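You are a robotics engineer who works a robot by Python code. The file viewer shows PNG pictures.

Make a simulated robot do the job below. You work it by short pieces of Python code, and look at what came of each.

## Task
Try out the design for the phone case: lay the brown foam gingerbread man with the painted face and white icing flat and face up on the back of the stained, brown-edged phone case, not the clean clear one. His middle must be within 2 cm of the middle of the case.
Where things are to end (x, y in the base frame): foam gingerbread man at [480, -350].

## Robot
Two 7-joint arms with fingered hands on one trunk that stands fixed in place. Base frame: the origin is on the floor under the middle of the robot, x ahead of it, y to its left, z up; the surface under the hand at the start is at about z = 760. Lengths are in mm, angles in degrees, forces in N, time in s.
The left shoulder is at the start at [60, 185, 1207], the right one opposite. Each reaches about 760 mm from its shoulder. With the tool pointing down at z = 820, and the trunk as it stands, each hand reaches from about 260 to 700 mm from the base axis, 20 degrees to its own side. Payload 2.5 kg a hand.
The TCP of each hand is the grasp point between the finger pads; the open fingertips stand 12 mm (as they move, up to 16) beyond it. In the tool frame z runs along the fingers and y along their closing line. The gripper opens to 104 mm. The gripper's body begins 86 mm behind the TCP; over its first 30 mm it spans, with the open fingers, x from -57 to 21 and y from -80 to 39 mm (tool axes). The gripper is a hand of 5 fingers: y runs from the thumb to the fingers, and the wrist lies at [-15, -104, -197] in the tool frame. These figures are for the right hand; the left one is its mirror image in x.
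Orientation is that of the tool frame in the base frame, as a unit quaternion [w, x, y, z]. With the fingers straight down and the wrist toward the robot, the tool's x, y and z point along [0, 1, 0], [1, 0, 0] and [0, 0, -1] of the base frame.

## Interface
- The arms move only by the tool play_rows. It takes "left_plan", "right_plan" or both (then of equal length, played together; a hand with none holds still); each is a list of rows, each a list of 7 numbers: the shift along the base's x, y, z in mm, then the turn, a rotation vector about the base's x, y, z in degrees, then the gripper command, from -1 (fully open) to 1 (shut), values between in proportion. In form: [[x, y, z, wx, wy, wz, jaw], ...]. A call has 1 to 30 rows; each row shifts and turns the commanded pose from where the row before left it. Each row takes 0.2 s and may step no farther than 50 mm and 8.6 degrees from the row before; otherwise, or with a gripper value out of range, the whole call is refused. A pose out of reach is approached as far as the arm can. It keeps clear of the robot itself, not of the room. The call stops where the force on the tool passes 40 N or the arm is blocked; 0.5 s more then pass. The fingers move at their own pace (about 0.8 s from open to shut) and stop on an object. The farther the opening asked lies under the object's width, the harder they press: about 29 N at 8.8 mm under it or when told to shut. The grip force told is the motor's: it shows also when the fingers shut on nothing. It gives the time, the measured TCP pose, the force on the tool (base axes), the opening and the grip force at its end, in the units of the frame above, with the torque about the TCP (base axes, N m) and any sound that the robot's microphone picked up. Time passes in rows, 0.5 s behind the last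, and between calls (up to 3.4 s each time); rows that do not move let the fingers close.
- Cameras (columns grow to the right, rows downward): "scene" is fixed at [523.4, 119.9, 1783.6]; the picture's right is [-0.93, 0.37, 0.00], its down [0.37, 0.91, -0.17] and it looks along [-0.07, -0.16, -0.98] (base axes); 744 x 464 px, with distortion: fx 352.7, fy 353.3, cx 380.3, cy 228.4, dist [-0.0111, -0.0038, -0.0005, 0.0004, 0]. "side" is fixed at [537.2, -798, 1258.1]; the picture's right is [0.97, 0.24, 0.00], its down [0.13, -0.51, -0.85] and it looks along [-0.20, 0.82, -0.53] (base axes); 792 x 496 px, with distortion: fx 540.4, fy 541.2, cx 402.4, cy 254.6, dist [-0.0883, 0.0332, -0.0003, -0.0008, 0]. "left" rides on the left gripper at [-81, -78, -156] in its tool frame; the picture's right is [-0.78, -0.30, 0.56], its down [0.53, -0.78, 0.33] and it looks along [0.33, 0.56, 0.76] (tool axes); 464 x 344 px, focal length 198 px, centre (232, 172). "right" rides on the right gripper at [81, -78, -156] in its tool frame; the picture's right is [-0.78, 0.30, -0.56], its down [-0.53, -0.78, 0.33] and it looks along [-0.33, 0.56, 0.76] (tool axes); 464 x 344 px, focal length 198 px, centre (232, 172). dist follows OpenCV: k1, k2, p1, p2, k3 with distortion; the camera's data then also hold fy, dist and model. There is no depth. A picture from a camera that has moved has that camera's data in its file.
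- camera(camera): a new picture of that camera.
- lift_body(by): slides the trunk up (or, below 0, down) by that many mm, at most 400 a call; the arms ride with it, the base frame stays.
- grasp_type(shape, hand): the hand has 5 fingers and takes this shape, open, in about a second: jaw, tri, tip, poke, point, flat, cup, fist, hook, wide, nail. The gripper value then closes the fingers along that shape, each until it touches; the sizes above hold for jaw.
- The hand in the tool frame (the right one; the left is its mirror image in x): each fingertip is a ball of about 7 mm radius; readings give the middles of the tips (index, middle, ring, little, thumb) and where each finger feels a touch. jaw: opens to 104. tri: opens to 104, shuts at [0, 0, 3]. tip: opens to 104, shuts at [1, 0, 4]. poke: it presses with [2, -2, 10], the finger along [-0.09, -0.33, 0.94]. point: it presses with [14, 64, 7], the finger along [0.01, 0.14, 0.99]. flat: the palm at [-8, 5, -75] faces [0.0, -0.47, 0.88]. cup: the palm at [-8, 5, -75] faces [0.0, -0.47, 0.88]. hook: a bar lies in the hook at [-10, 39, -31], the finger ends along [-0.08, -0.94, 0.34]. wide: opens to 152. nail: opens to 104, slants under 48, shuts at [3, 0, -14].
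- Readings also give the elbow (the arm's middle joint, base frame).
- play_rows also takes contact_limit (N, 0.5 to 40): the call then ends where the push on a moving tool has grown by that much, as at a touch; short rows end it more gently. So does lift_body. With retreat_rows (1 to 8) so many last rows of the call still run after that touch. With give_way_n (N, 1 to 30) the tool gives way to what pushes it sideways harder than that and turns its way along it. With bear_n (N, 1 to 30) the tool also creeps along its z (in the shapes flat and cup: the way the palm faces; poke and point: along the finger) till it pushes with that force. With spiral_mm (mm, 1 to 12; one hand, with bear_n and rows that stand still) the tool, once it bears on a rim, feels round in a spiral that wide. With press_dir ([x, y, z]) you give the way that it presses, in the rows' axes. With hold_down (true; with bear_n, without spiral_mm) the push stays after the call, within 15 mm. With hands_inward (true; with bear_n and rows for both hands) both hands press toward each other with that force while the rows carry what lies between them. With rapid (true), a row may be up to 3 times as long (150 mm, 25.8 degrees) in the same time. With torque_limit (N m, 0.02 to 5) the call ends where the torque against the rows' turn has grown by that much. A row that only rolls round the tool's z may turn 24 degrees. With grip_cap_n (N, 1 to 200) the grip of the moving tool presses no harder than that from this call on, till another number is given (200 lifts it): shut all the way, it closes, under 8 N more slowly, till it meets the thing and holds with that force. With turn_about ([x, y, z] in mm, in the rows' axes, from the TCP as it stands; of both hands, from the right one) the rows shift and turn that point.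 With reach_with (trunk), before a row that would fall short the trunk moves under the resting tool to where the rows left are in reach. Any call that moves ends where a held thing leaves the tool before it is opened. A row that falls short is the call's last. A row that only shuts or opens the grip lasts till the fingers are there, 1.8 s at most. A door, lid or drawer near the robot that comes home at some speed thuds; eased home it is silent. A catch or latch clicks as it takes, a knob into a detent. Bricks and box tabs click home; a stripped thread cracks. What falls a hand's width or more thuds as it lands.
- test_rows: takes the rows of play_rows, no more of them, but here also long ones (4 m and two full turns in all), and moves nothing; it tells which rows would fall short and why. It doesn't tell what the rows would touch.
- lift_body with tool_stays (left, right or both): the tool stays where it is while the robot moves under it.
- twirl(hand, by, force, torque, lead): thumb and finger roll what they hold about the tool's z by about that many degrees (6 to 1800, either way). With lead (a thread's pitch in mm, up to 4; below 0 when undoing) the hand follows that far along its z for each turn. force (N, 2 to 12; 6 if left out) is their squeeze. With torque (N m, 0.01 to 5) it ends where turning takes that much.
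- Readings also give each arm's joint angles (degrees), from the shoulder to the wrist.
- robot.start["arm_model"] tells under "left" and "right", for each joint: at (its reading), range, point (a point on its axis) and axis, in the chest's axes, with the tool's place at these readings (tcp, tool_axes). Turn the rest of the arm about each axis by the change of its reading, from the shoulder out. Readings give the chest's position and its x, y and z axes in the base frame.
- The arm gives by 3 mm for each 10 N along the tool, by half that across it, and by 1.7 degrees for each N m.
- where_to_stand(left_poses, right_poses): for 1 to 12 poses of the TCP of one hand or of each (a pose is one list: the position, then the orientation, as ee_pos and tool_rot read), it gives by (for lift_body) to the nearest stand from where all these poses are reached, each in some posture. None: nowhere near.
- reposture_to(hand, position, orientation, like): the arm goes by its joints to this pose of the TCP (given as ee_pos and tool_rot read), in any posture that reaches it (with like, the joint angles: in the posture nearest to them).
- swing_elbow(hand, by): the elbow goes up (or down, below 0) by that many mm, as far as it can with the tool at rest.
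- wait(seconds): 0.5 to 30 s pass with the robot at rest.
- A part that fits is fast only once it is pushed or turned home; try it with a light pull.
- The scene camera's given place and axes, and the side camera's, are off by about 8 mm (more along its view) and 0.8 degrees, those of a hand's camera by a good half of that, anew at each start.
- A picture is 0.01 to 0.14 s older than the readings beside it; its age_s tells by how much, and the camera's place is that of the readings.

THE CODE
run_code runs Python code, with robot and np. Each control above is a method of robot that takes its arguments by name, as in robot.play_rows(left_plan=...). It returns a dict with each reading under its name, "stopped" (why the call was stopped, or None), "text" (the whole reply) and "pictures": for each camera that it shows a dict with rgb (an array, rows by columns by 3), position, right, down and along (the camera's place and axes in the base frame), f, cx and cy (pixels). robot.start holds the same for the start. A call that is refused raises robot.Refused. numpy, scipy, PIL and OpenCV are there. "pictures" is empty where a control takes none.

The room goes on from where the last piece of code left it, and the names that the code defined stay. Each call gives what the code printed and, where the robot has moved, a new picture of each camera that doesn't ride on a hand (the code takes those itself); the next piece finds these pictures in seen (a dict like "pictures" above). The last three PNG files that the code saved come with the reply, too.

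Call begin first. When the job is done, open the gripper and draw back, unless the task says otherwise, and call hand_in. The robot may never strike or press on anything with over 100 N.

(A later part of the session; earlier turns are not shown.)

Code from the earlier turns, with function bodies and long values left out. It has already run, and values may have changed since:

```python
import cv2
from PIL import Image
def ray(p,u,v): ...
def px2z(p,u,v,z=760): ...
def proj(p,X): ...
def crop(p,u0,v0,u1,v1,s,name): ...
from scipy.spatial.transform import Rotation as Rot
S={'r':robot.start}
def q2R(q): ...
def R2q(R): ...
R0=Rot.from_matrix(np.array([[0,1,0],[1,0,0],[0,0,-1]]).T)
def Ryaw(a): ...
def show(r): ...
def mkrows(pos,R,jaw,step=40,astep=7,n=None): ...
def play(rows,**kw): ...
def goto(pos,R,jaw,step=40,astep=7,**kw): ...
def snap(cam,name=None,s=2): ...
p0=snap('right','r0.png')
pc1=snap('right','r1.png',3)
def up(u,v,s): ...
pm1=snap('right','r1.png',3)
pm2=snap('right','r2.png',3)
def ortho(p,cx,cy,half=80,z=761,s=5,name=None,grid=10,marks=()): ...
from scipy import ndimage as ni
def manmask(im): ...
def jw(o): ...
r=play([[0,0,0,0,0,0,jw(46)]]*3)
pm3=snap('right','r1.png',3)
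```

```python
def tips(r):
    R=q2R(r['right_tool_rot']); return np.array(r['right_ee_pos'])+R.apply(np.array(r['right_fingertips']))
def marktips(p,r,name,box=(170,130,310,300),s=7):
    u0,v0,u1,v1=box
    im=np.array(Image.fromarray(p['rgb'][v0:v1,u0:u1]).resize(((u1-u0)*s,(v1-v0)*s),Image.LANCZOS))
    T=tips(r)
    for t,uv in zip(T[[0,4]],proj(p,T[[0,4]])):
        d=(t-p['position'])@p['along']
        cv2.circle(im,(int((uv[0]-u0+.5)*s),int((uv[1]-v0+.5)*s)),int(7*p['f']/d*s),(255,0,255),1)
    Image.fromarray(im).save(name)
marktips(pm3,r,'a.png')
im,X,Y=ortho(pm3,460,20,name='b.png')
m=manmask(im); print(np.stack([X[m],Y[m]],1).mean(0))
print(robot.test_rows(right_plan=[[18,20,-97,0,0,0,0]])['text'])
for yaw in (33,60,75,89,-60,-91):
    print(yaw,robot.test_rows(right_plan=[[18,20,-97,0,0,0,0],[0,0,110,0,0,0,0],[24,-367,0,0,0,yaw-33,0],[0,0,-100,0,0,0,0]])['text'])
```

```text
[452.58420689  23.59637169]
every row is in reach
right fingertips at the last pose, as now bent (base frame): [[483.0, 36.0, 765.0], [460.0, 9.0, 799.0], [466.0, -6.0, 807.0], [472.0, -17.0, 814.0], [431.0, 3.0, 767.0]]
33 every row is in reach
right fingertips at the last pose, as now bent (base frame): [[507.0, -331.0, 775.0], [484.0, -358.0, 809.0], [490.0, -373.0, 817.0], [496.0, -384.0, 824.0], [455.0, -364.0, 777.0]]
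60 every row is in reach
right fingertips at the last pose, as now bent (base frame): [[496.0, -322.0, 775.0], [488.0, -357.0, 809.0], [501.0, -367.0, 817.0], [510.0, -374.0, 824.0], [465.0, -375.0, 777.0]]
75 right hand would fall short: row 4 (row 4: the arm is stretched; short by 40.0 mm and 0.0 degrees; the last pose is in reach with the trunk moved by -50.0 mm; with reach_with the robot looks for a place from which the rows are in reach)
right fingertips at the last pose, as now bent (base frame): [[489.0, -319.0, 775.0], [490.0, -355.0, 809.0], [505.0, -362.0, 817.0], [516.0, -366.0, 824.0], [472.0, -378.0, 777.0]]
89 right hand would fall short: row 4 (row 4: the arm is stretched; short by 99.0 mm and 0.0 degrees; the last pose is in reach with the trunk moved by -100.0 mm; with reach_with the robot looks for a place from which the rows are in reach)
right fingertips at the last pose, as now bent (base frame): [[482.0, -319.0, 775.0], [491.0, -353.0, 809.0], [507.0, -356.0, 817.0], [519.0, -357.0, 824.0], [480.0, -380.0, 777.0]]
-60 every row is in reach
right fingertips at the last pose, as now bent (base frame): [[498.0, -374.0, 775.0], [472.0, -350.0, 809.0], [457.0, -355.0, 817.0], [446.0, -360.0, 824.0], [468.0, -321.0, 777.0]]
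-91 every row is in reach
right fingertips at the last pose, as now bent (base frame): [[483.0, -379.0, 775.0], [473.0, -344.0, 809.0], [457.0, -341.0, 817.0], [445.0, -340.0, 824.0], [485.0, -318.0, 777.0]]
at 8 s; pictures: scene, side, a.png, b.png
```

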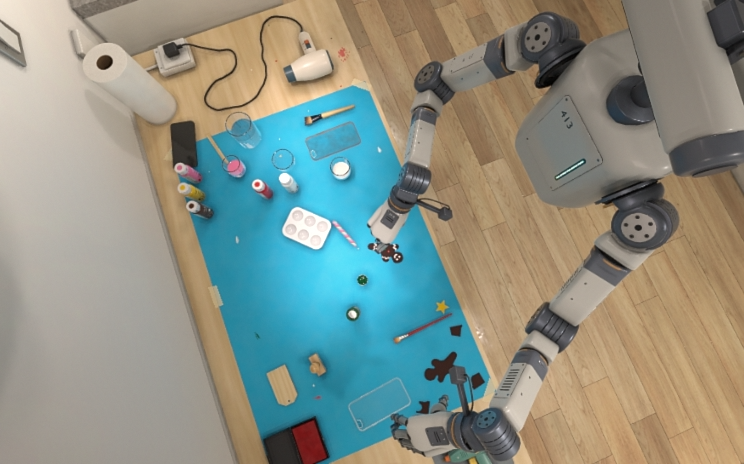

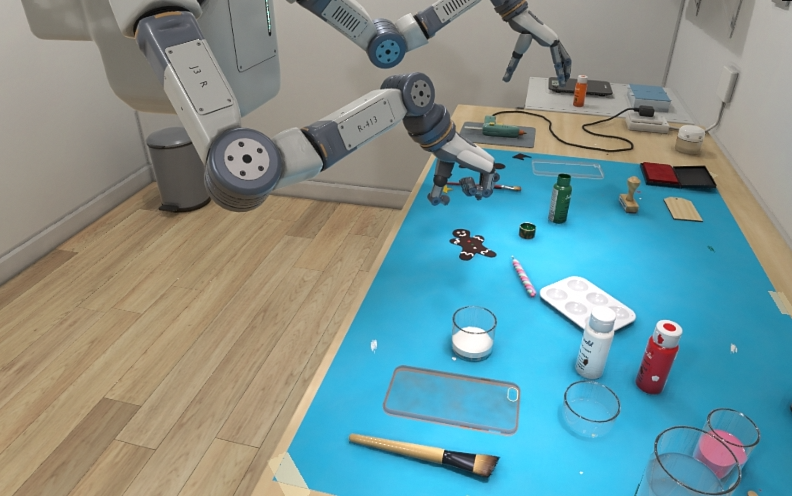

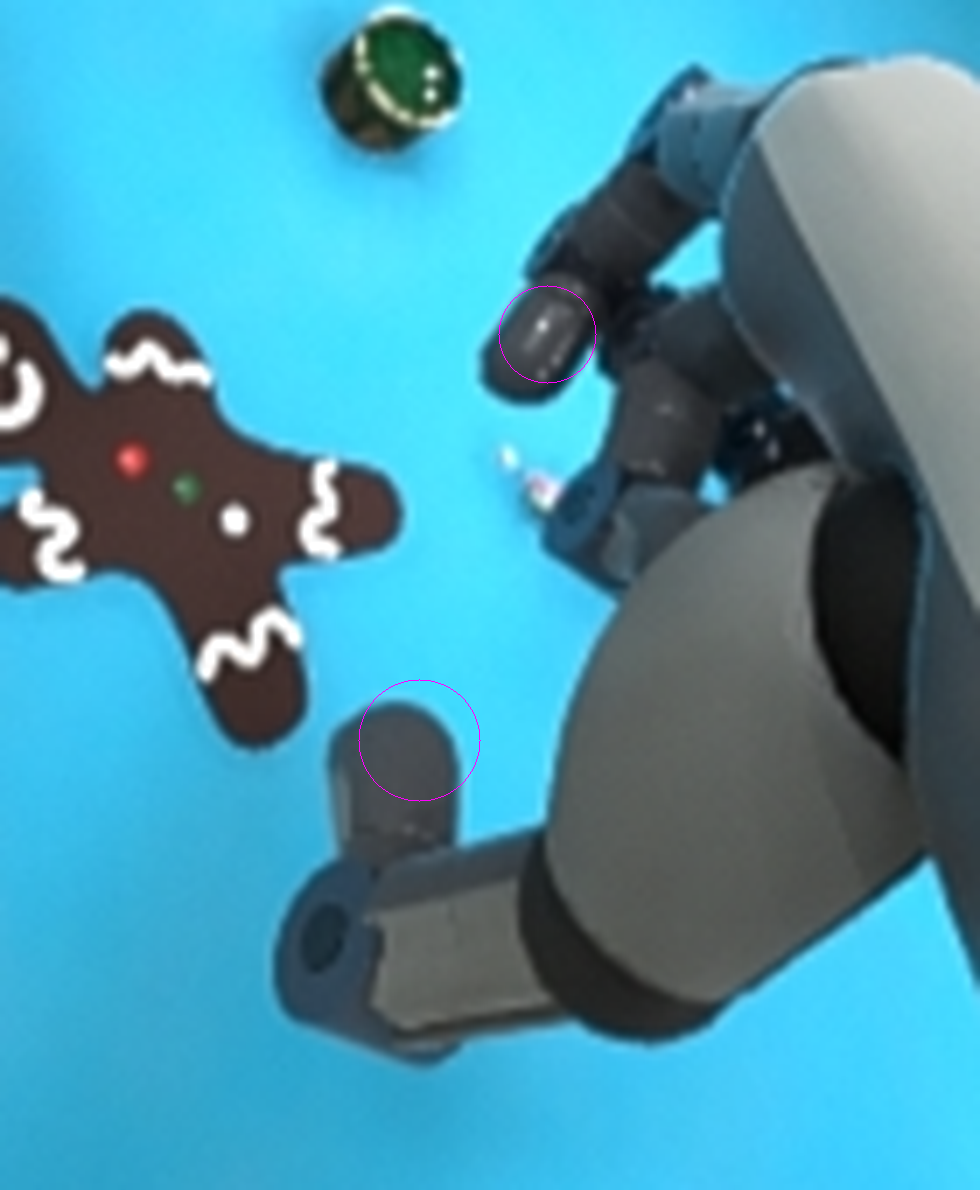

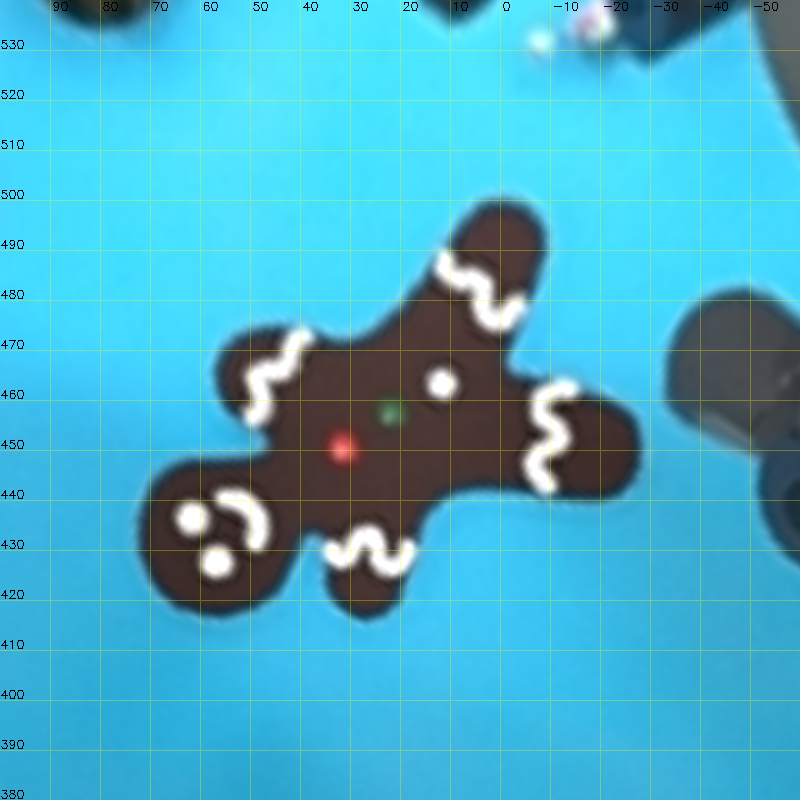

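```python
views=[pm1,pm2,pm3]
rr=[]
for pos,yaw in [([450,-10,820],65),([430,-20,830],-35),([440,0,805],33)]:
    goto(pos,Ryaw(yaw),jw(46)); r=play([[0,0,0,0,0,0,jw(46)]]*2); print(r['stopped'],r['right_ee_pos'])
    views.append(snap('right','v%d.png'%len(views),2)); rr.append(r)
```

```text
None [449.6, -10.1, 821.6]
None [430.5, -20.9, 829.9]
None [439.4, -0.1, 805.7]
at 17 s; pictures: scene, side, v3.png, v4.png, v5.png
```

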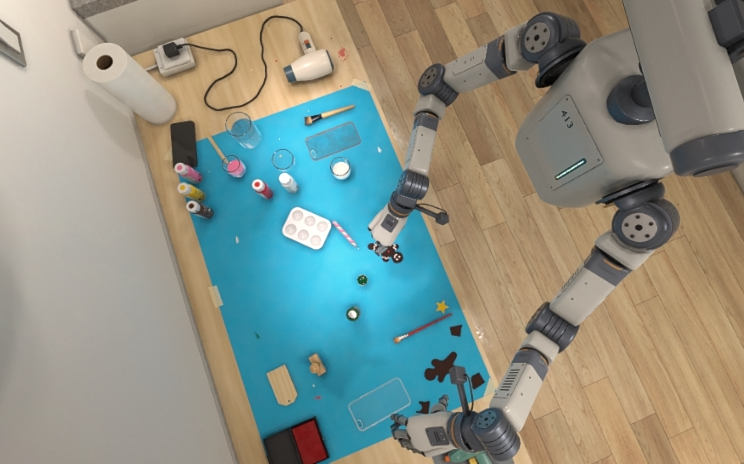

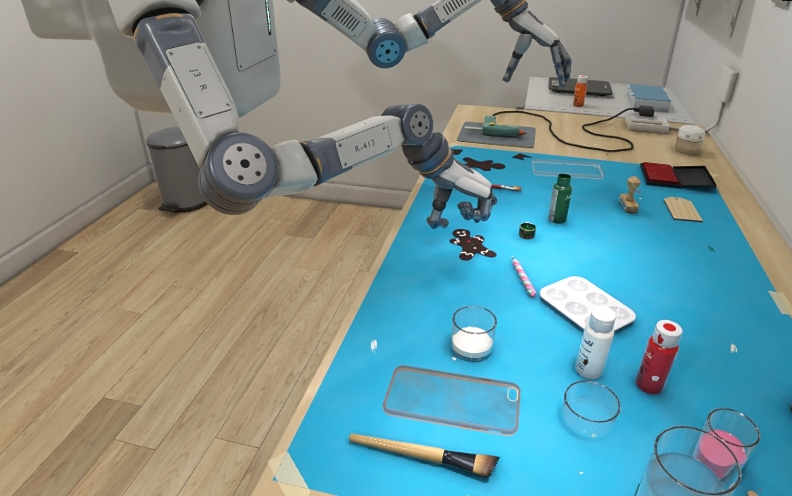

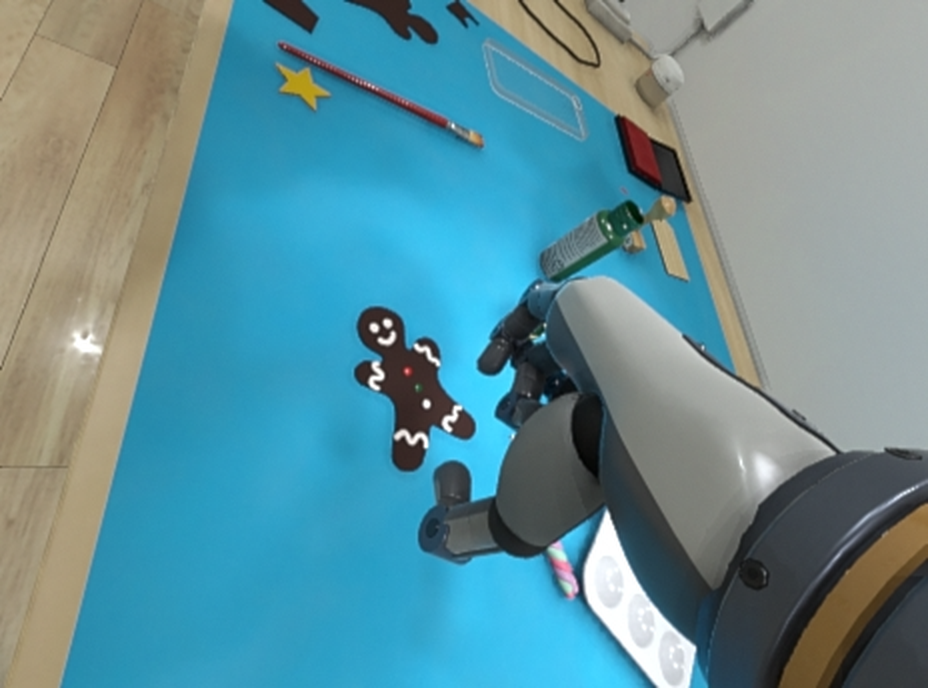

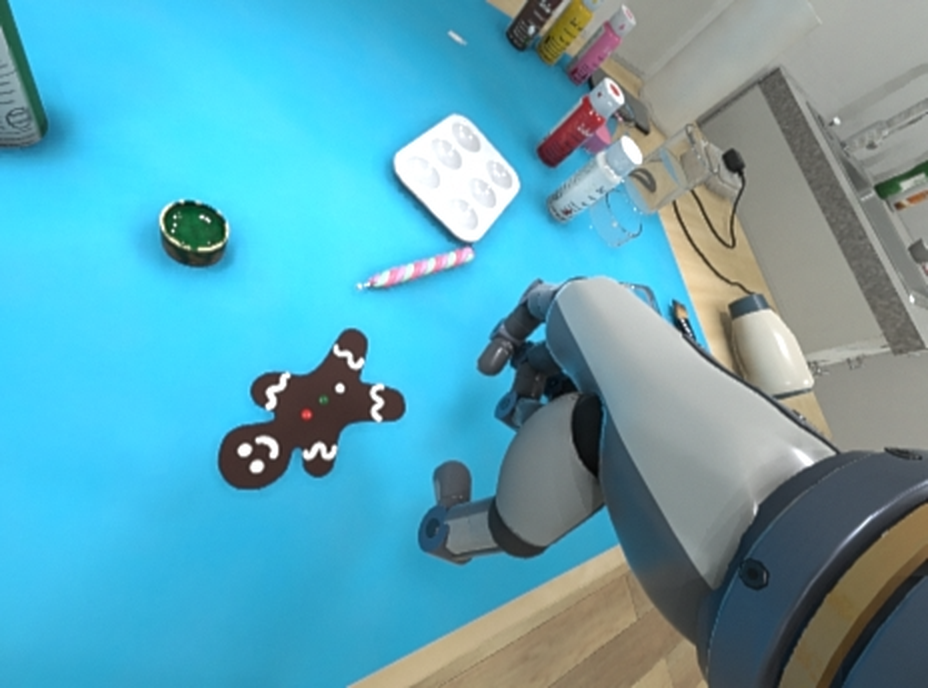

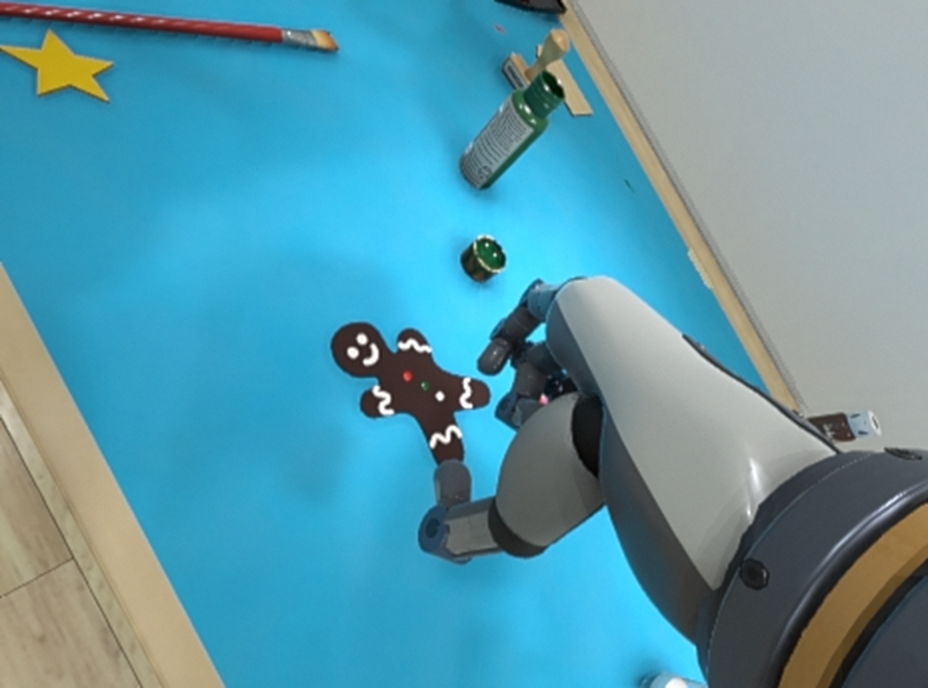

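```python
from scipy.optimize import least_squares
F0=np.array([[450.5,31.5,763],[463.5,11.8,763],[436.5,61.7,763],[428,57,763]])
def feats(p):
    out=[]
    a=p['rgb'].astype(float)
    for i,f in enumerate(F0):
        u,v=proj(p,f)[0]
        sc=(a[...,0]-a[...,1]) if i==0 else a[...,0]
        if i==0: sc=a[...,0]-0.5*a[...,1]
        scs=ni.gaussian_filter(sc,0.8)
        u,v=int(round(u)),int(round(v)); w=2
        for it in range(3):
            sub=scs[v-1:v+2,u-1:u+2]; k=np.unravel_index(sub.argmax(),sub.shape); v+=k[0]-1;u+=k[1]-1
        sub=sc[v-w:v+w+1,u-w:u+w+1]; sub=np.clip(sub-(sub.max()*.5+sub.min()*.5),0,None)
        g=np.mgrid[-w:w+1,-w:w+1]
        out.append([u+(g[1]*sub).sum()/sub.sum(),v+(g[0]*sub).sum()/sub.sum()])
    return np.array(out)
obs=[feats(p) for p in views]
for p,o in zip(views,obs): print(np.round([px2z(p,*q,763)[:2] for q in o],1).tolist())
def corr(p,x):
    M=np.array([p['right'],p['down'],p['along']],float)
    M2=Rot.from_rotvec(x[:3],degrees=True).as_matrix()@M
    q=dict(p); q['right'],q['down'],q['along']=M2; q['position']=np.array(p['position'])+x[3:6]@M
    return q
T3=None
r3={'right_ee_pos':[440.0,-1.1,848.7],'right_tool_rot':[0.0,0.476,0.879,0.0],'right_fingertips':[[0.9,30.3,-12.8],[0,0,0],[0,0,0],[0,0,0],[2.1,-30.3,-15.3]]}
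T3=tips(r3)[[0,4]]
tobs=np.array([[170+527/7-.5,130+357/7-.5],[170+396/7-.5,130+763/7-.5]])
def res(x,wt):
    Pn=np.c_[x[6:14].reshape(4,2),np.full(4,x[14])]
    e=[(proj(corr(p,x),Pn)-o).ravel()/0.5 for p,o in zip(views,obs)]
    e.append(x[:3]/0.5); e.append(x[3:6]/4)
    e.append(wt*(proj(corr(pm3,x),T3)-tobs).ravel())
    return np.concatenate(e)
for wt in (0,1.5):
    sol=least_squares(res,np.r_[np.zeros(6),F0[:,:2].ravel(),763],args=(wt,),loss='soft_l1')
    print(np.round(sol.x,2),np.std(sol.fun[:48])*.5,proj(corr(pm3,sol.x),T3)-tobs)
XC=sol.x[:6]
```

```text
[[452.6, 31.7], [465.8, 11.9], [438.5, 62.0], [429.5, 57.3]]
[[450.9, 31.4], [463.7, 11.8], [436.9, 61.7], [428.2, 56.6]]
[[449.2, 31.4], [462.0, 11.6], [435.4, 61.1], [426.7, 56.3]]
[[449.9, 29.0], [463.1, 9.2], [436.3, 59.1], [427.5, 54.2]]
[[452.1, 31.4], [465.2, 11.9], [437.9, 61.4], [429.3, 56.6]]
[[448.9, 30.0], [461.9, 10.5], [435.2, 59.9], [426.7, 55.1]]
[ 6.2000e-01 -7.0000e-02  7.4000e-01 -1.6000e-01 -2.8000e+00  4.6000e-01
  4.5200e+02  3.0060e+01  4.6538e+02  1.0100e+01  4.3759e+02  6.0450e+01
  4.2884e+02  5.5550e+01  7.5884e+02] 0.2402507097870614 [[ 2.78658798 -2.33005956]
 [ 2.44375822 -1.95558345]]
[ 7.3000e-01 -7.0000e-02  8.5000e-01  2.0500e+00 -4.9400e+00 -2.5900e+00
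  4.5199e+02  3.0130e+01  4.6538e+02  1.0200e+01  4.3759e+02  6.0470e+01
  4.2885e+02  5.5570e+01  7.6322e+02] 0.23755387215414858 [[ 0.24413499 -0.70815921]
 [-0.38931227 -1.0836905 ]]
at 17 s; pictures: none, as the robot has not moved
```

```python
ax=np.array([np.cos(np.radians(124)),np.sin(np.radians(124))]); nx=np.array([ax[1],-ax[0]])
for p in (views[1],views[4],views[2]):
    im,X,Y=ortho(corr(p,XC),460,20,z=762,name='b.png')
    m=manmask(im); pts=np.stack([X[m],Y[m]],1); c=pts.mean(0)
    t=(pts-c)@ax; s_=(pts-c)@nx
    print('centroid',c,t.min(),t.max())
    for tt in range(-14,2,2):
        k=abs(t-tt)<.3
        print(tt,round(s_[k].min(),1),round(s_[k].max(),1),round(np.ptp(s_[k]),1),np.round(c+ax*tt+nx*(s_[k].min()+s_[k].max())/2,1))
```

```text
centroid [454.70879386  22.69942406] -50.35322649775347 55.082717894147876
-14 -21.4 18.7 40.2 [461.4  10.3]
-12 -20.1 18.6 38.7 [460.8  12.3]
-10 -18.8 18.5 37.3 [460.2  14.3]
-8 -17.9 18.8 36.7 [459.6  16.3]
-6 -17.2 19.6 36.8 [459.   18.4]
-4 -16.9 20.6 37.6 [458.5  20.4]
-2 -16.9 22.2 39.2 [458.   22.5]
0 -17.5 25.0 42.5 [457.8  24.8]
centroid [455.1106999   22.22367885] -50.34723467014266 54.926802920308106
-14 -21.4 18.8 40.2 [461.9   9.9]
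-12 -20.1 18.7 38.7 [461.2  11.9]
-10 -19.0 18.7 37.7 [460.6  13.8]
-8 -17.8 18.9 36.7 [460.   15.9]
-6 -17.2 19.5 36.8 [459.4  17.9]
-4 -17.1 20.6 37.8 [458.8  19.9]
-2 -17.2 22.4 39.7 [458.4  22. ]
0 -17.7 24.9 42.7 [458.1  24.2]
centroid [454.55354462  22.57054927] -50.05945334414545 54.771130636589135
-14 -21.5 18.8 40.3 [461.3  10.2]
-12 -19.9 18.5 38.4 [460.7  12.2]
-10 -18.7 18.4 37.2 [460.   14.2]
-8 -17.9 18.6 36.6 [459.3  16.1]
-6 -17.1 19.2 36.3 [458.8  18.2]
-4 -16.9 20.3 37.1 [458.2  20.2]
-2 -16.9 21.9 38.8 [457.7  22.3]
0 -17.3 24.5 41.8 [457.5  24.6]
at 17 s; pictures: b.png
```

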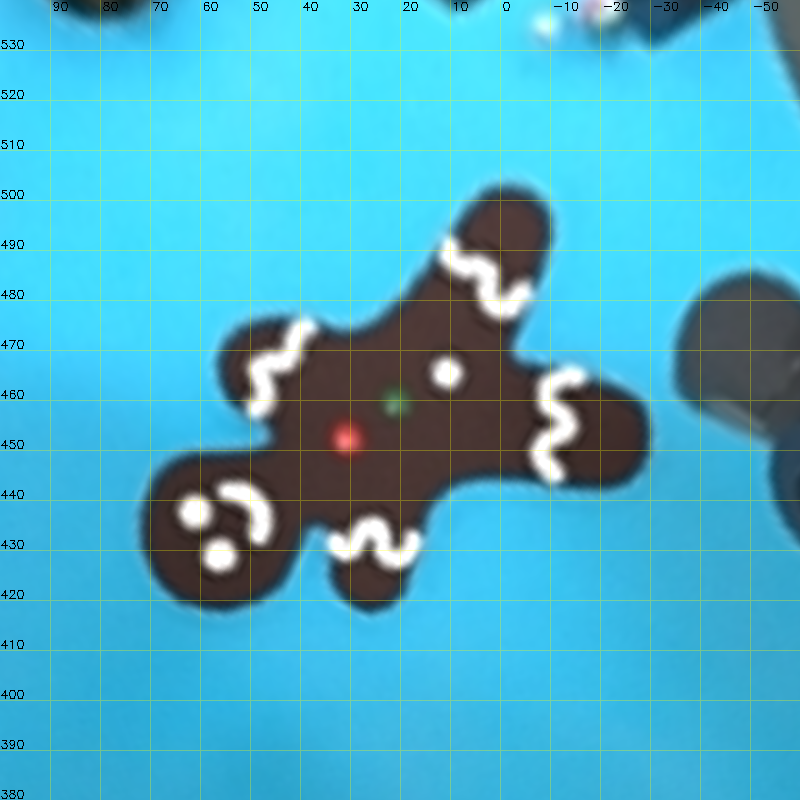

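```python
G=np.array([459.8,16.2]); YAW=28
goto([*G,795],Ryaw(YAW),jw(47))
r=goto([*G,772],Ryaw(YAW),jw(47),step=6,contact_limit=3)
r=play([[0,0,0,0,0,0,jw(47)]]*3); show(r)
print(tips(r)[[0,4]])
p=corr(snap('right'),XC); marktips(p,r,'a.png')
ps=snap('side'); crop(ps,400,170,540,290,7,'b.png')
```

```text
stopped None
  right_ee_pos [458.8, 16.5, 771.5]
  right_tool_rot [-0.002, 0.516, 0.856, 0.001]
  right_force [-0.1, 0.0, -0.2]
  right_ft_torque [0.02, 0.0, -0.03]
  right_opening 47.7
  right_grip_force 0.1
  right_shape nail
  right_fingertips [[0.7, 31.0, -12.6], [-8.9, -3.8, -47.7], [-24.7, -7.1, -55.5], [-36.2, -8.4, -61.9], [1.9, -30.8, -15.0]]
  right_joint angles [31.6, 16.4, -58.9, 84.9, 17.6, -56.4, 30.1]
  right_elbow [205.4, -244.7, 987.6]
[[485.91607873  31.546859   784.09207325]
 [430.71280544   3.74132385 786.51917723]]
at 20 s; pictures: scene, side, a.png, b.png
```

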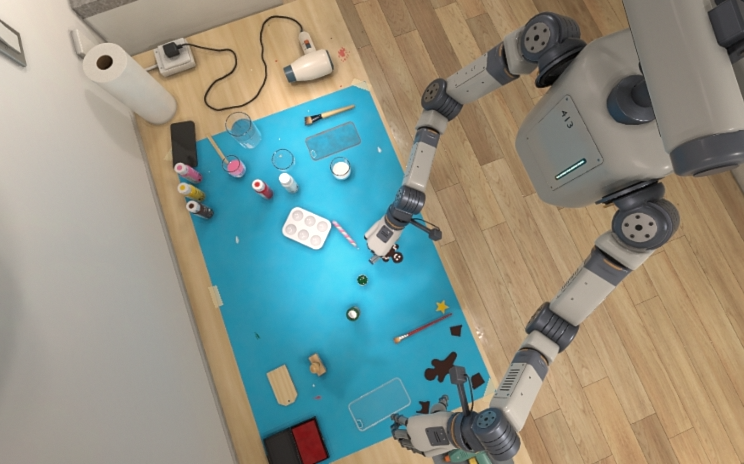

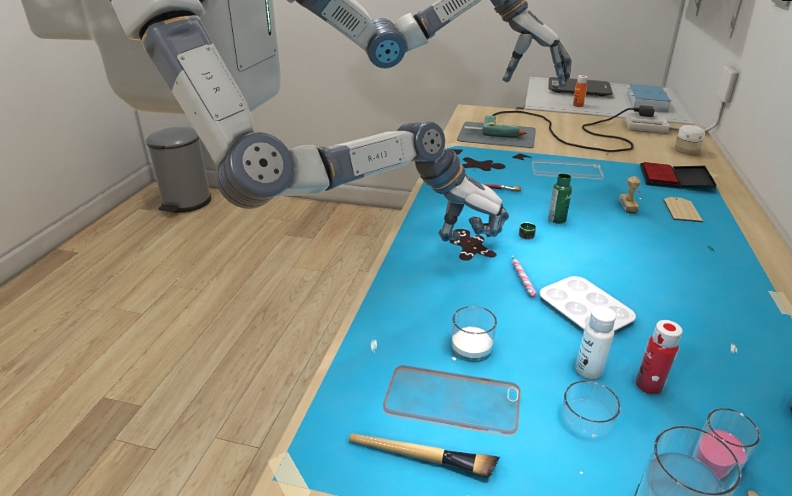

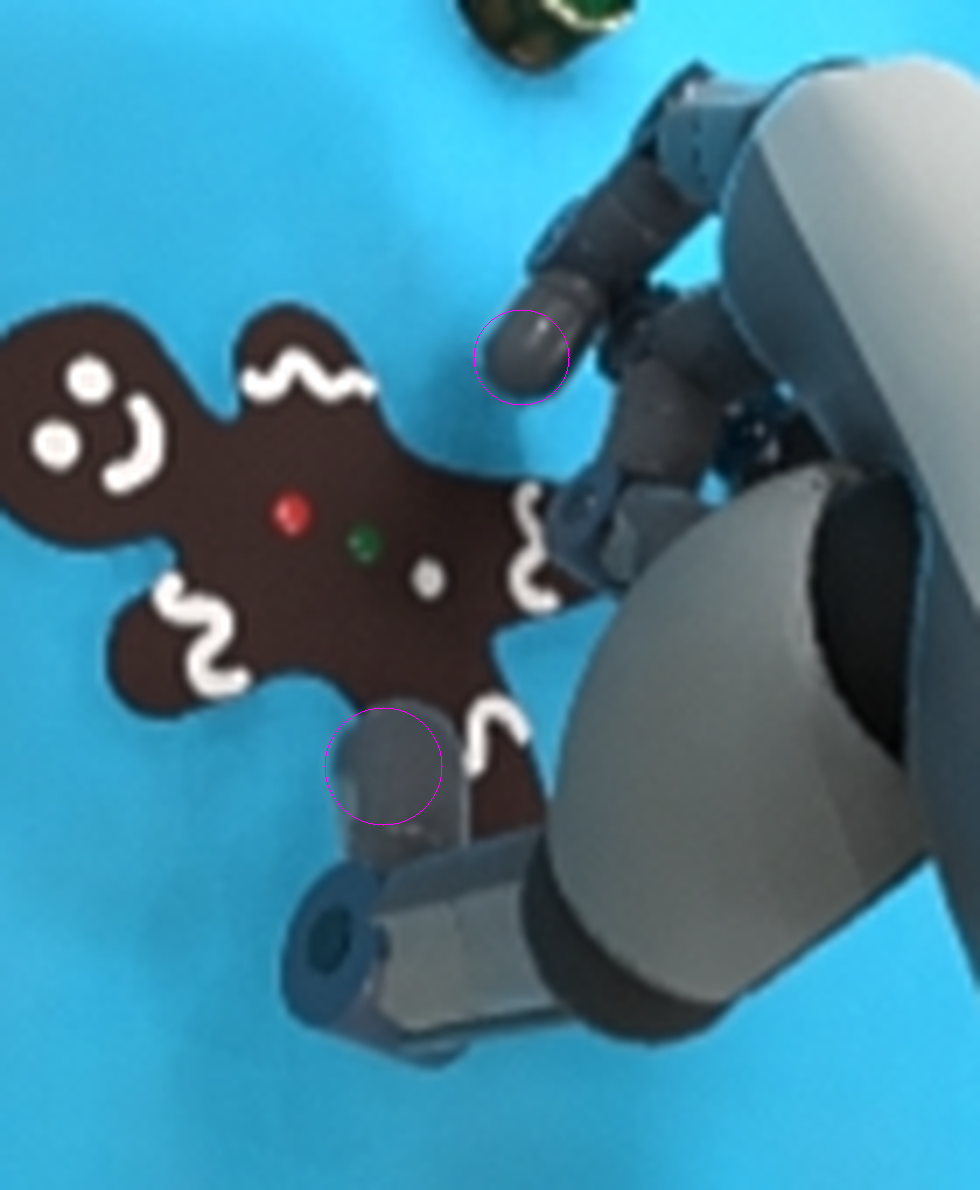

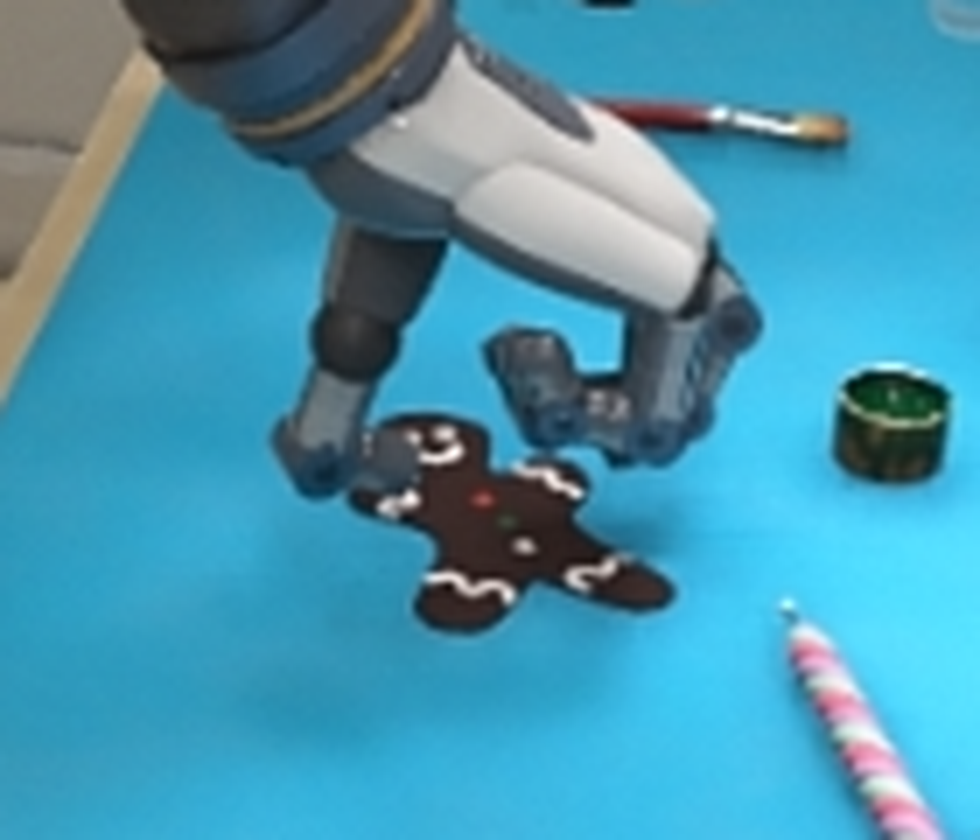

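```python
r=goto([*G,760],Ryaw(YAW),jw(47),step=3,contact_limit=2); show(r)
if not r['stopped']:
    r=play([[0,0,-1.5,0,0,0,jw(47)]]*10,contact_limit=2); show(r)
print(r['text'])
print(tips(r)[[0,4]])
p=corr(snap('right'),XC); marktips(p,r,'a.png')
ps=snap('side'); crop(ps,400,170,540,290,7,'b.png')
```

```text
stopped None
  right_ee_pos [461.1, 16.3, 760.5]
  right_tool_rot [0.003, 0.517, 0.856, 0.0]
  right_force [-0.2, 0.2, -0.3]
  right_ft_torque [-0.01, 0.03, 0.0]
  right_opening 47.7
  right_grip_force 0.1
  right_shape nail
  right_fingertips [[0.7, 31.0, -12.6], [-8.9, -3.8, -47.7], [-24.7, -7.1, -55.5], [-36.2, -8.4, -61.9], [1.9, -30.8, -15.0]]
  right_joint angles [31.0, 15.8, -59.2, 82.5, 16.5, -54.1, 30.0]
  right_elbow [204.3, -242.3, 984.8]
stopped stopped in row 7 (right hand): the force on the tool changed by as much as was asked; the commanded pose now lies on the row's line, as far along as the tool got
  right_ee_pos [460.6, 17.3, 755.0]
  right_tool_rot [0.002, 0.517, 0.856, 0.001]
  right_force [-1.1, -0.7, -0.3]
  right_ft_torque [0.03, 0.03, -0.02]
  right_opening 46.4
  right_grip_force 0.0
  right_shape nail
  right_fingertips [[1.4, 31.3, -14.7], [-8.9, -3.8, -47.7], [-24.7, -7.1, -55.5], [-36.2, -8.4, -61.9], [1.9, -30.8, -15.0]]
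  right_joint angles [30.7, 15.3, -59.3, 80.9, 16.1, -52.7, 29.9]
  right_elbow [203.9, -241.7, 983.5]
  right_touch [[4.2, 28.3, -6.1], None, None, None, None]
clock: 22.7
left_ee_pos: [532.0, 396.7, 965.1]
left_tool_rot: [0.0, 0.707, 0.708, 0.0]
left_force: [-0.2, 1.0, -0.2]
left_ft_torque: [0.02, 0.02, 0.0]
left_opening: 103.5
left_grip_force: 0.0
left_shape: jaw
left_fingertips: [[-6.3, 57.8, 3.1], [10.9, 59.2, 3.4], [28.9, 60.2, 0.3], [42.4, 57.2, -18.6], [-0.9, -58.7, 1.7]]
left_joint angles: [37.3, 30.6, 13.5, 79.4, 29.6, -87.9, -16.9]
left_elbow: [215.5, 322.8, 1037.4]
right_ee_pos: [460.6, 17.3, 755.0]
right_tool_rot: [0.002, 0.517, 0.856, 0.001]
right_force: [-1.1, -0.7, -0.3]
right_ft_torque: [0.03, 0.03, -0.02]
right_opening: 46.4
right_grip_force: 0.0
right_shape: nail
right_fingertips: [[1.4, 31.3, -14.7], [-8.9, -3.8, -47.7], [-24.7, -7.1, -55.5], [-36.2, -8.4, -61.9], [1.9, -30.8, -15.0]]
right_touch: [[4.2, 28.3, -6.1], -, -, -, -]
right_joint angles: [30.7, 15.3, -59.3, 80.9, 16.1, -52.7, 29.9]
right_elbow: [203.9, -241.7, 983.5]
right joints allow a turn about the tool's z of: [50.0, -80.0]
trunk travel left (down, up): [-602.0, 338.0]
chest position: [-0.2, -0.3, 1207.0]
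chest axes: [[1.0, 0.0, 0.0], [0.0, 1.0, 0.0], [0.0, 0.0, 1.0]]
stopped in row 7 (right hand): the force on the tool changed by as much as was asked; the commanded pose now lies on the row's line, as far along as the tool got
[[487.58566623  33.11249503 769.81481756]
 [432.38855274   4.65156465 769.87888863]]
at 23 s; pictures: scene, side, a.png, b.png
```

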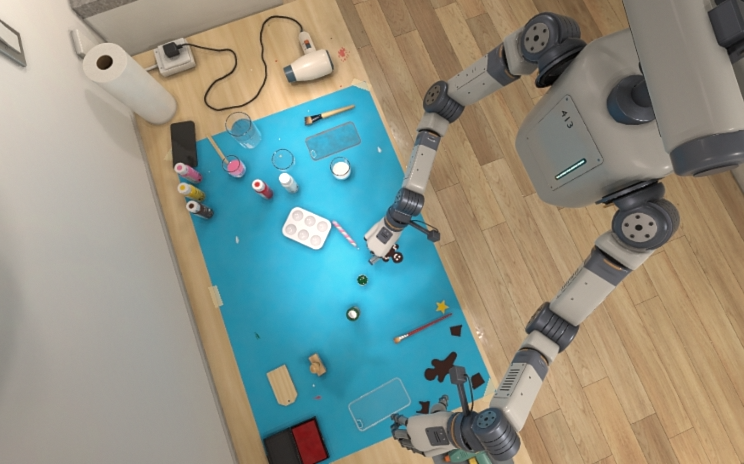

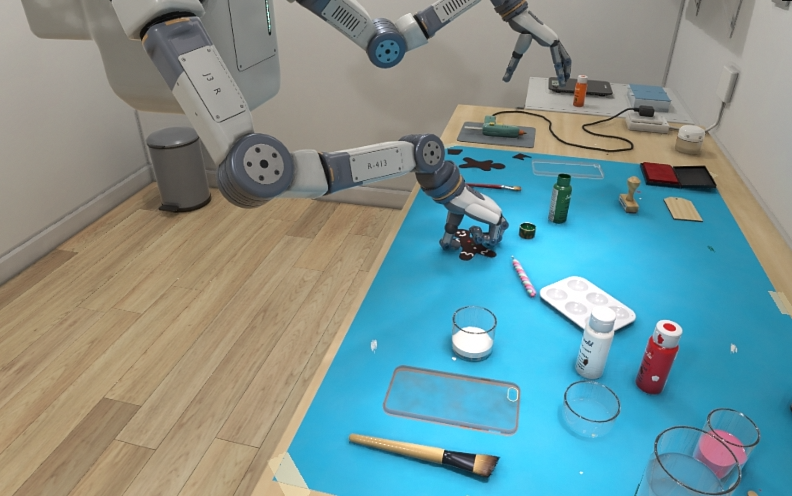

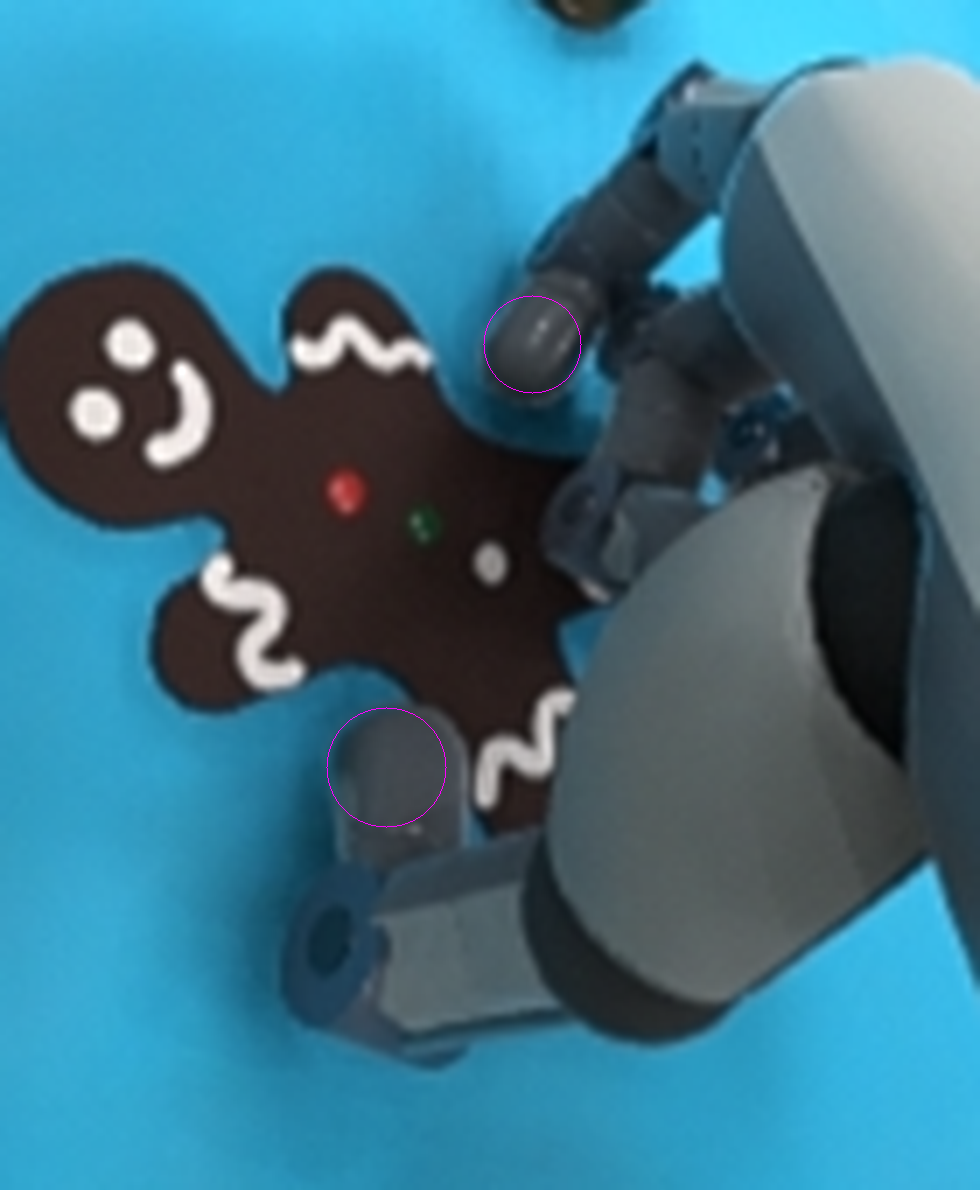

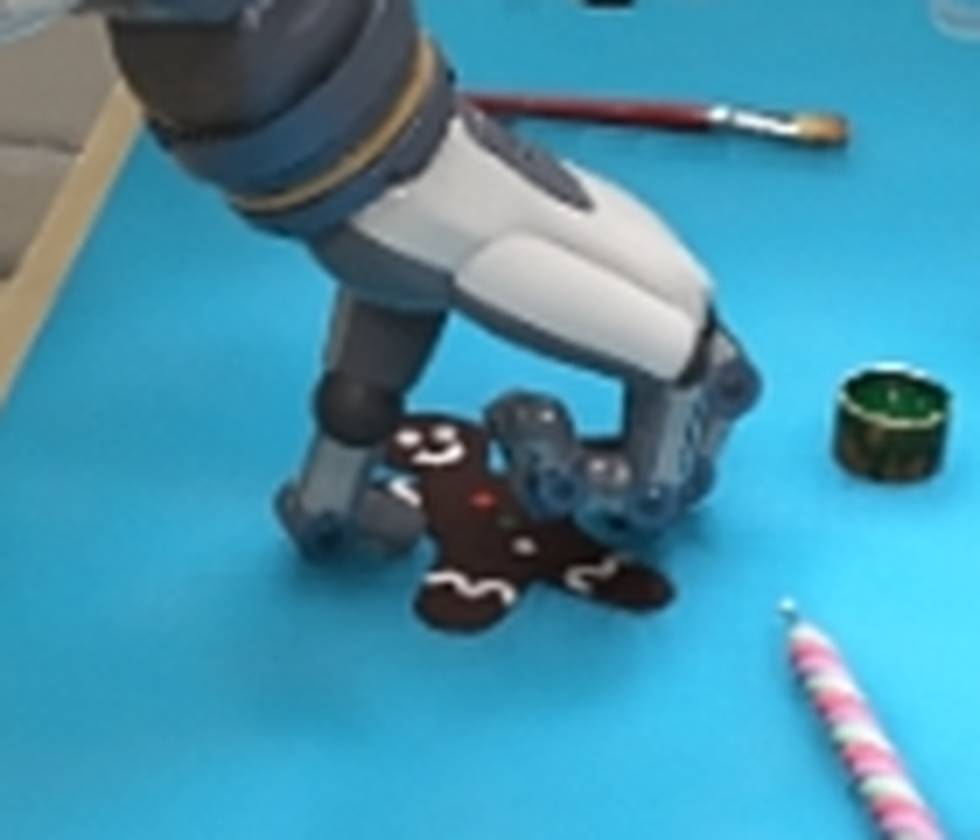

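```python
r=play([[0,0,0,0,0,0,jw(47)]]*6,bear_n=3); show(r)
r=play([[0,0,0,0,0,0,1]]*6,bear_n=3,grip_cap_n=5); show(r)
print(tips(r)[[0,4]])
p=corr(snap('right'),XC); marktips(p,r,'a.png')
ps=snap('side'); crop(ps,400,170,540,290,7,'b.png')
```

```text
stopped None
  right_ee_pos [460.7, 17.2, 754.8]
  right_tool_rot [0.003, 0.517, 0.856, 0.001]
  right_force [0.7, -0.7, 4.2]
  right_ft_torque [-0.04, 0.05, 0.02]
  right_opening 47.0
  right_grip_force 0.1
  right_shape nail
  right_fingertips [[1.4, 31.3, -14.7], [-8.9, -3.8, -47.7], [-24.7, -7.1, -55.5], [-36.2, -8.4, -61.9], [1.9, -30.8, -15.0]]
  right_joint angles [30.7, 15.3, -59.3, 80.8, 16.0, -52.6, 29.8]
  right_elbow [205.2, -238.4, 984.4]
  right_touch [[4.4, 27.7, -6.6], None, None, None, [-1.8, -25.8, -5.8]]
stopped None
  right_ee_pos [460.8, 16.8, 753.0]
  right_tool_rot [0.002, 0.517, 0.856, 0.001]
  right_force [-0.5, -1.0, 4.9]
  right_ft_torque [0.04, 0.02, 0.06]
  right_opening 35.5
  right_grip_force 5.6
  right_shape nail
  right_fingertips [[2.6, 24.4, -13.4], [-8.8, -3.5, -55.1], [-24.7, -6.7, -61.8], [-36.4, -6.7, -67.2], [2.2, -28.1, -14.9]]
  right_joint angles [30.6, 15.2, -59.3, 80.7, 16.0, -52.4, 29.8]
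  right_elbow [204.5, -240.9, 985.0]
  right_touch [[-0.2, 20.3, -8.2], None, None, None, [-1.7, -22.2, -6.9]]
[[481.12593862  30.46262132 766.48588142]
 [434.83906783   5.67373079 767.78837835]]
at 26 s; pictures: scene, side, a.png, b.png
```

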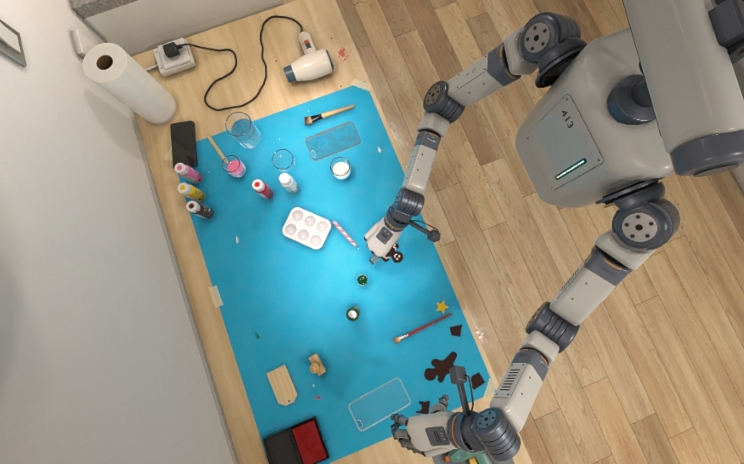

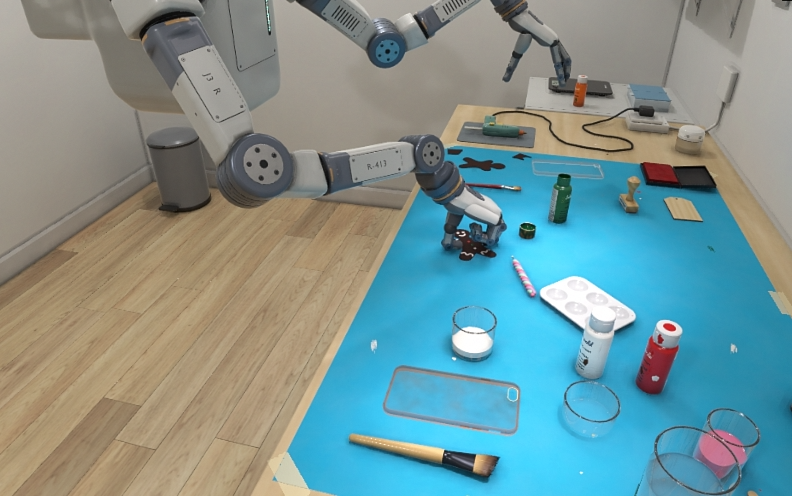

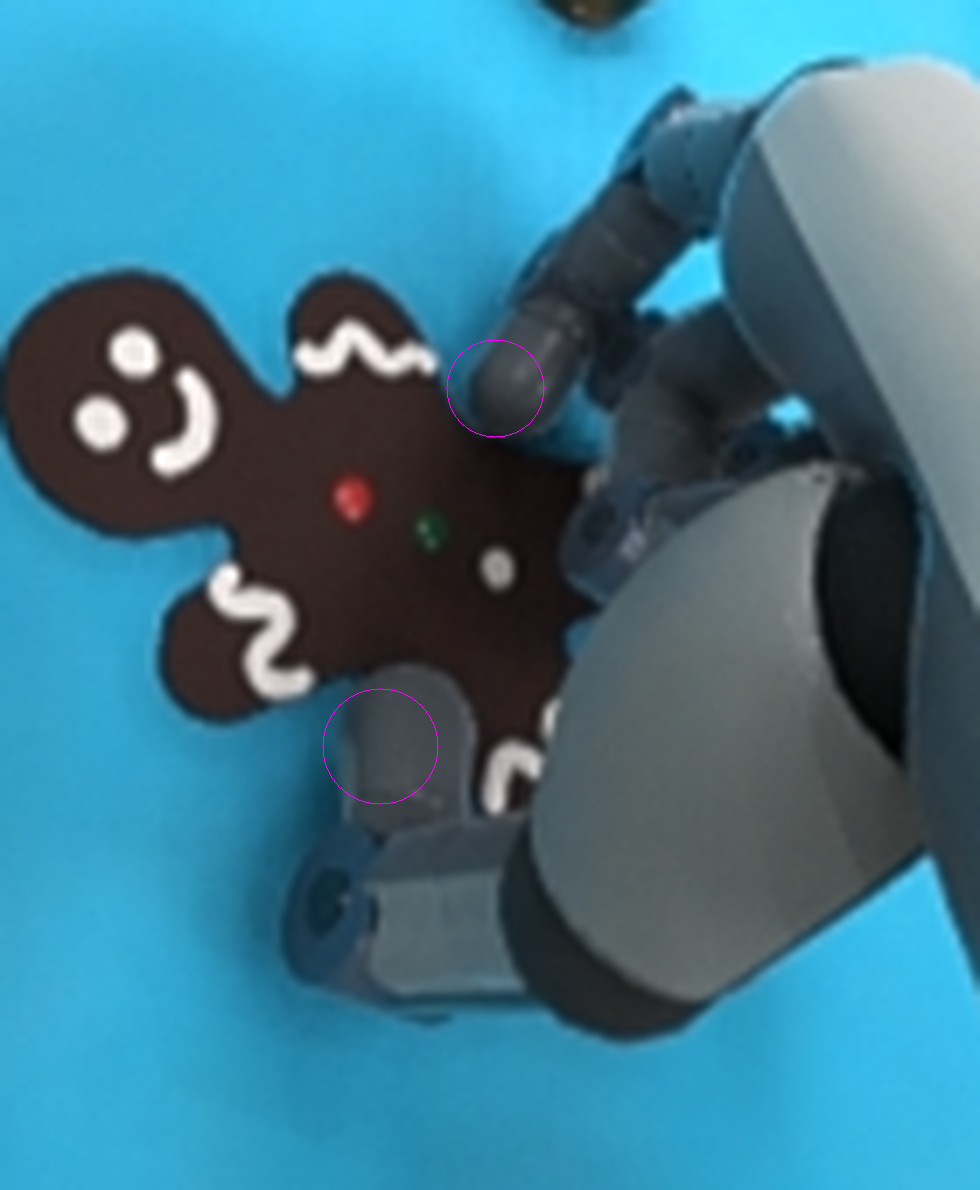

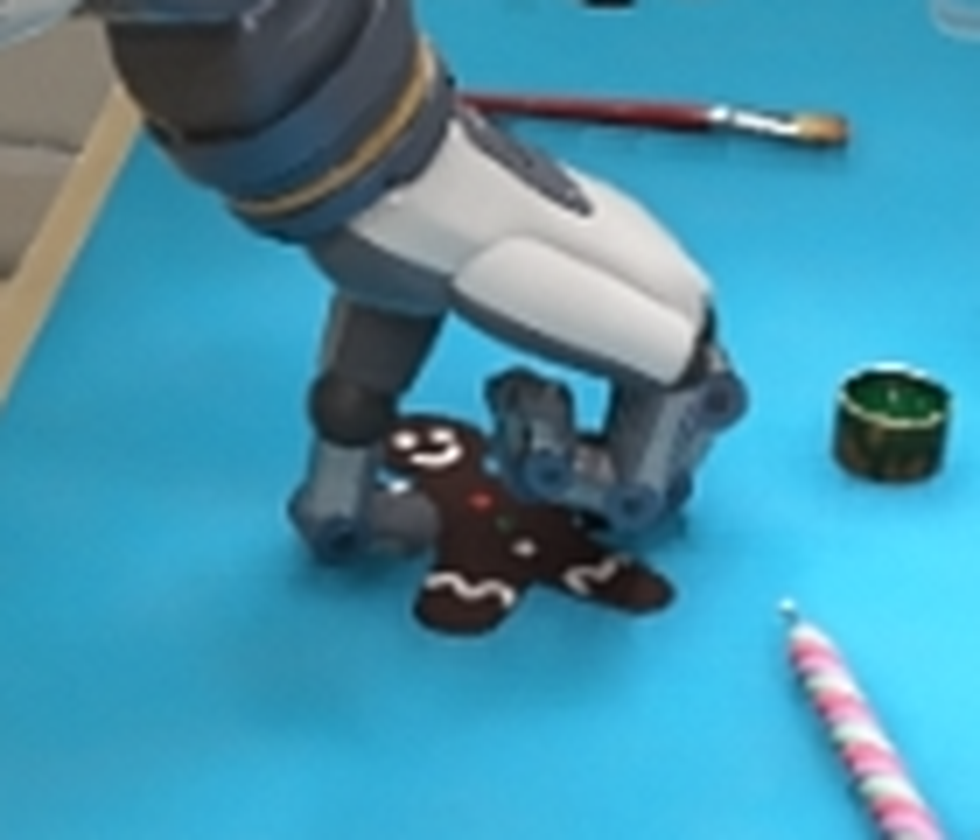

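```python
pg=p; rg=r
r=play([[0,0,4,0,0,0,1]]*2+[[0,0,8,0,0,0,1]]*1); show(r)
p=corr(snap('right'),XC); marktips(p,r,'a.png',box=(150,130,310,300),s=6)
ps=snap('side'); crop(ps,400,170,540,290,7,'b.png')
```

```text
stopped None
  right_ee_pos [460.1, 17.0, 768.1]
  right_tool_rot [0.002, 0.517, 0.856, 0.001]
  right_force [0.4, 0.0, 0.3]
  right_ft_torque [-0.02, 0.02, 0.03]
  right_opening 34.9
  right_grip_force 5.3
  right_shape nail
  right_fingertips [[2.6, 24.4, -13.4], [-8.0, -2.7, -56.7], [-24.8, -5.1, -64.8], [-36.8, -5.9, -70.3], [2.2, -28.1, -14.9]]
  right_joint angles [31.1, 16.0, -58.7, 84.1, 16.7, -55.6, 30.0]
  right_elbow [204.5, -244.0, 985.8]
  right_touch [[-2.8, 19.9, -7.8], None, None, None, [-2.1, -20.9, -7.4]]
at 27 s; pictures: scene, side, a.png, b.png
```

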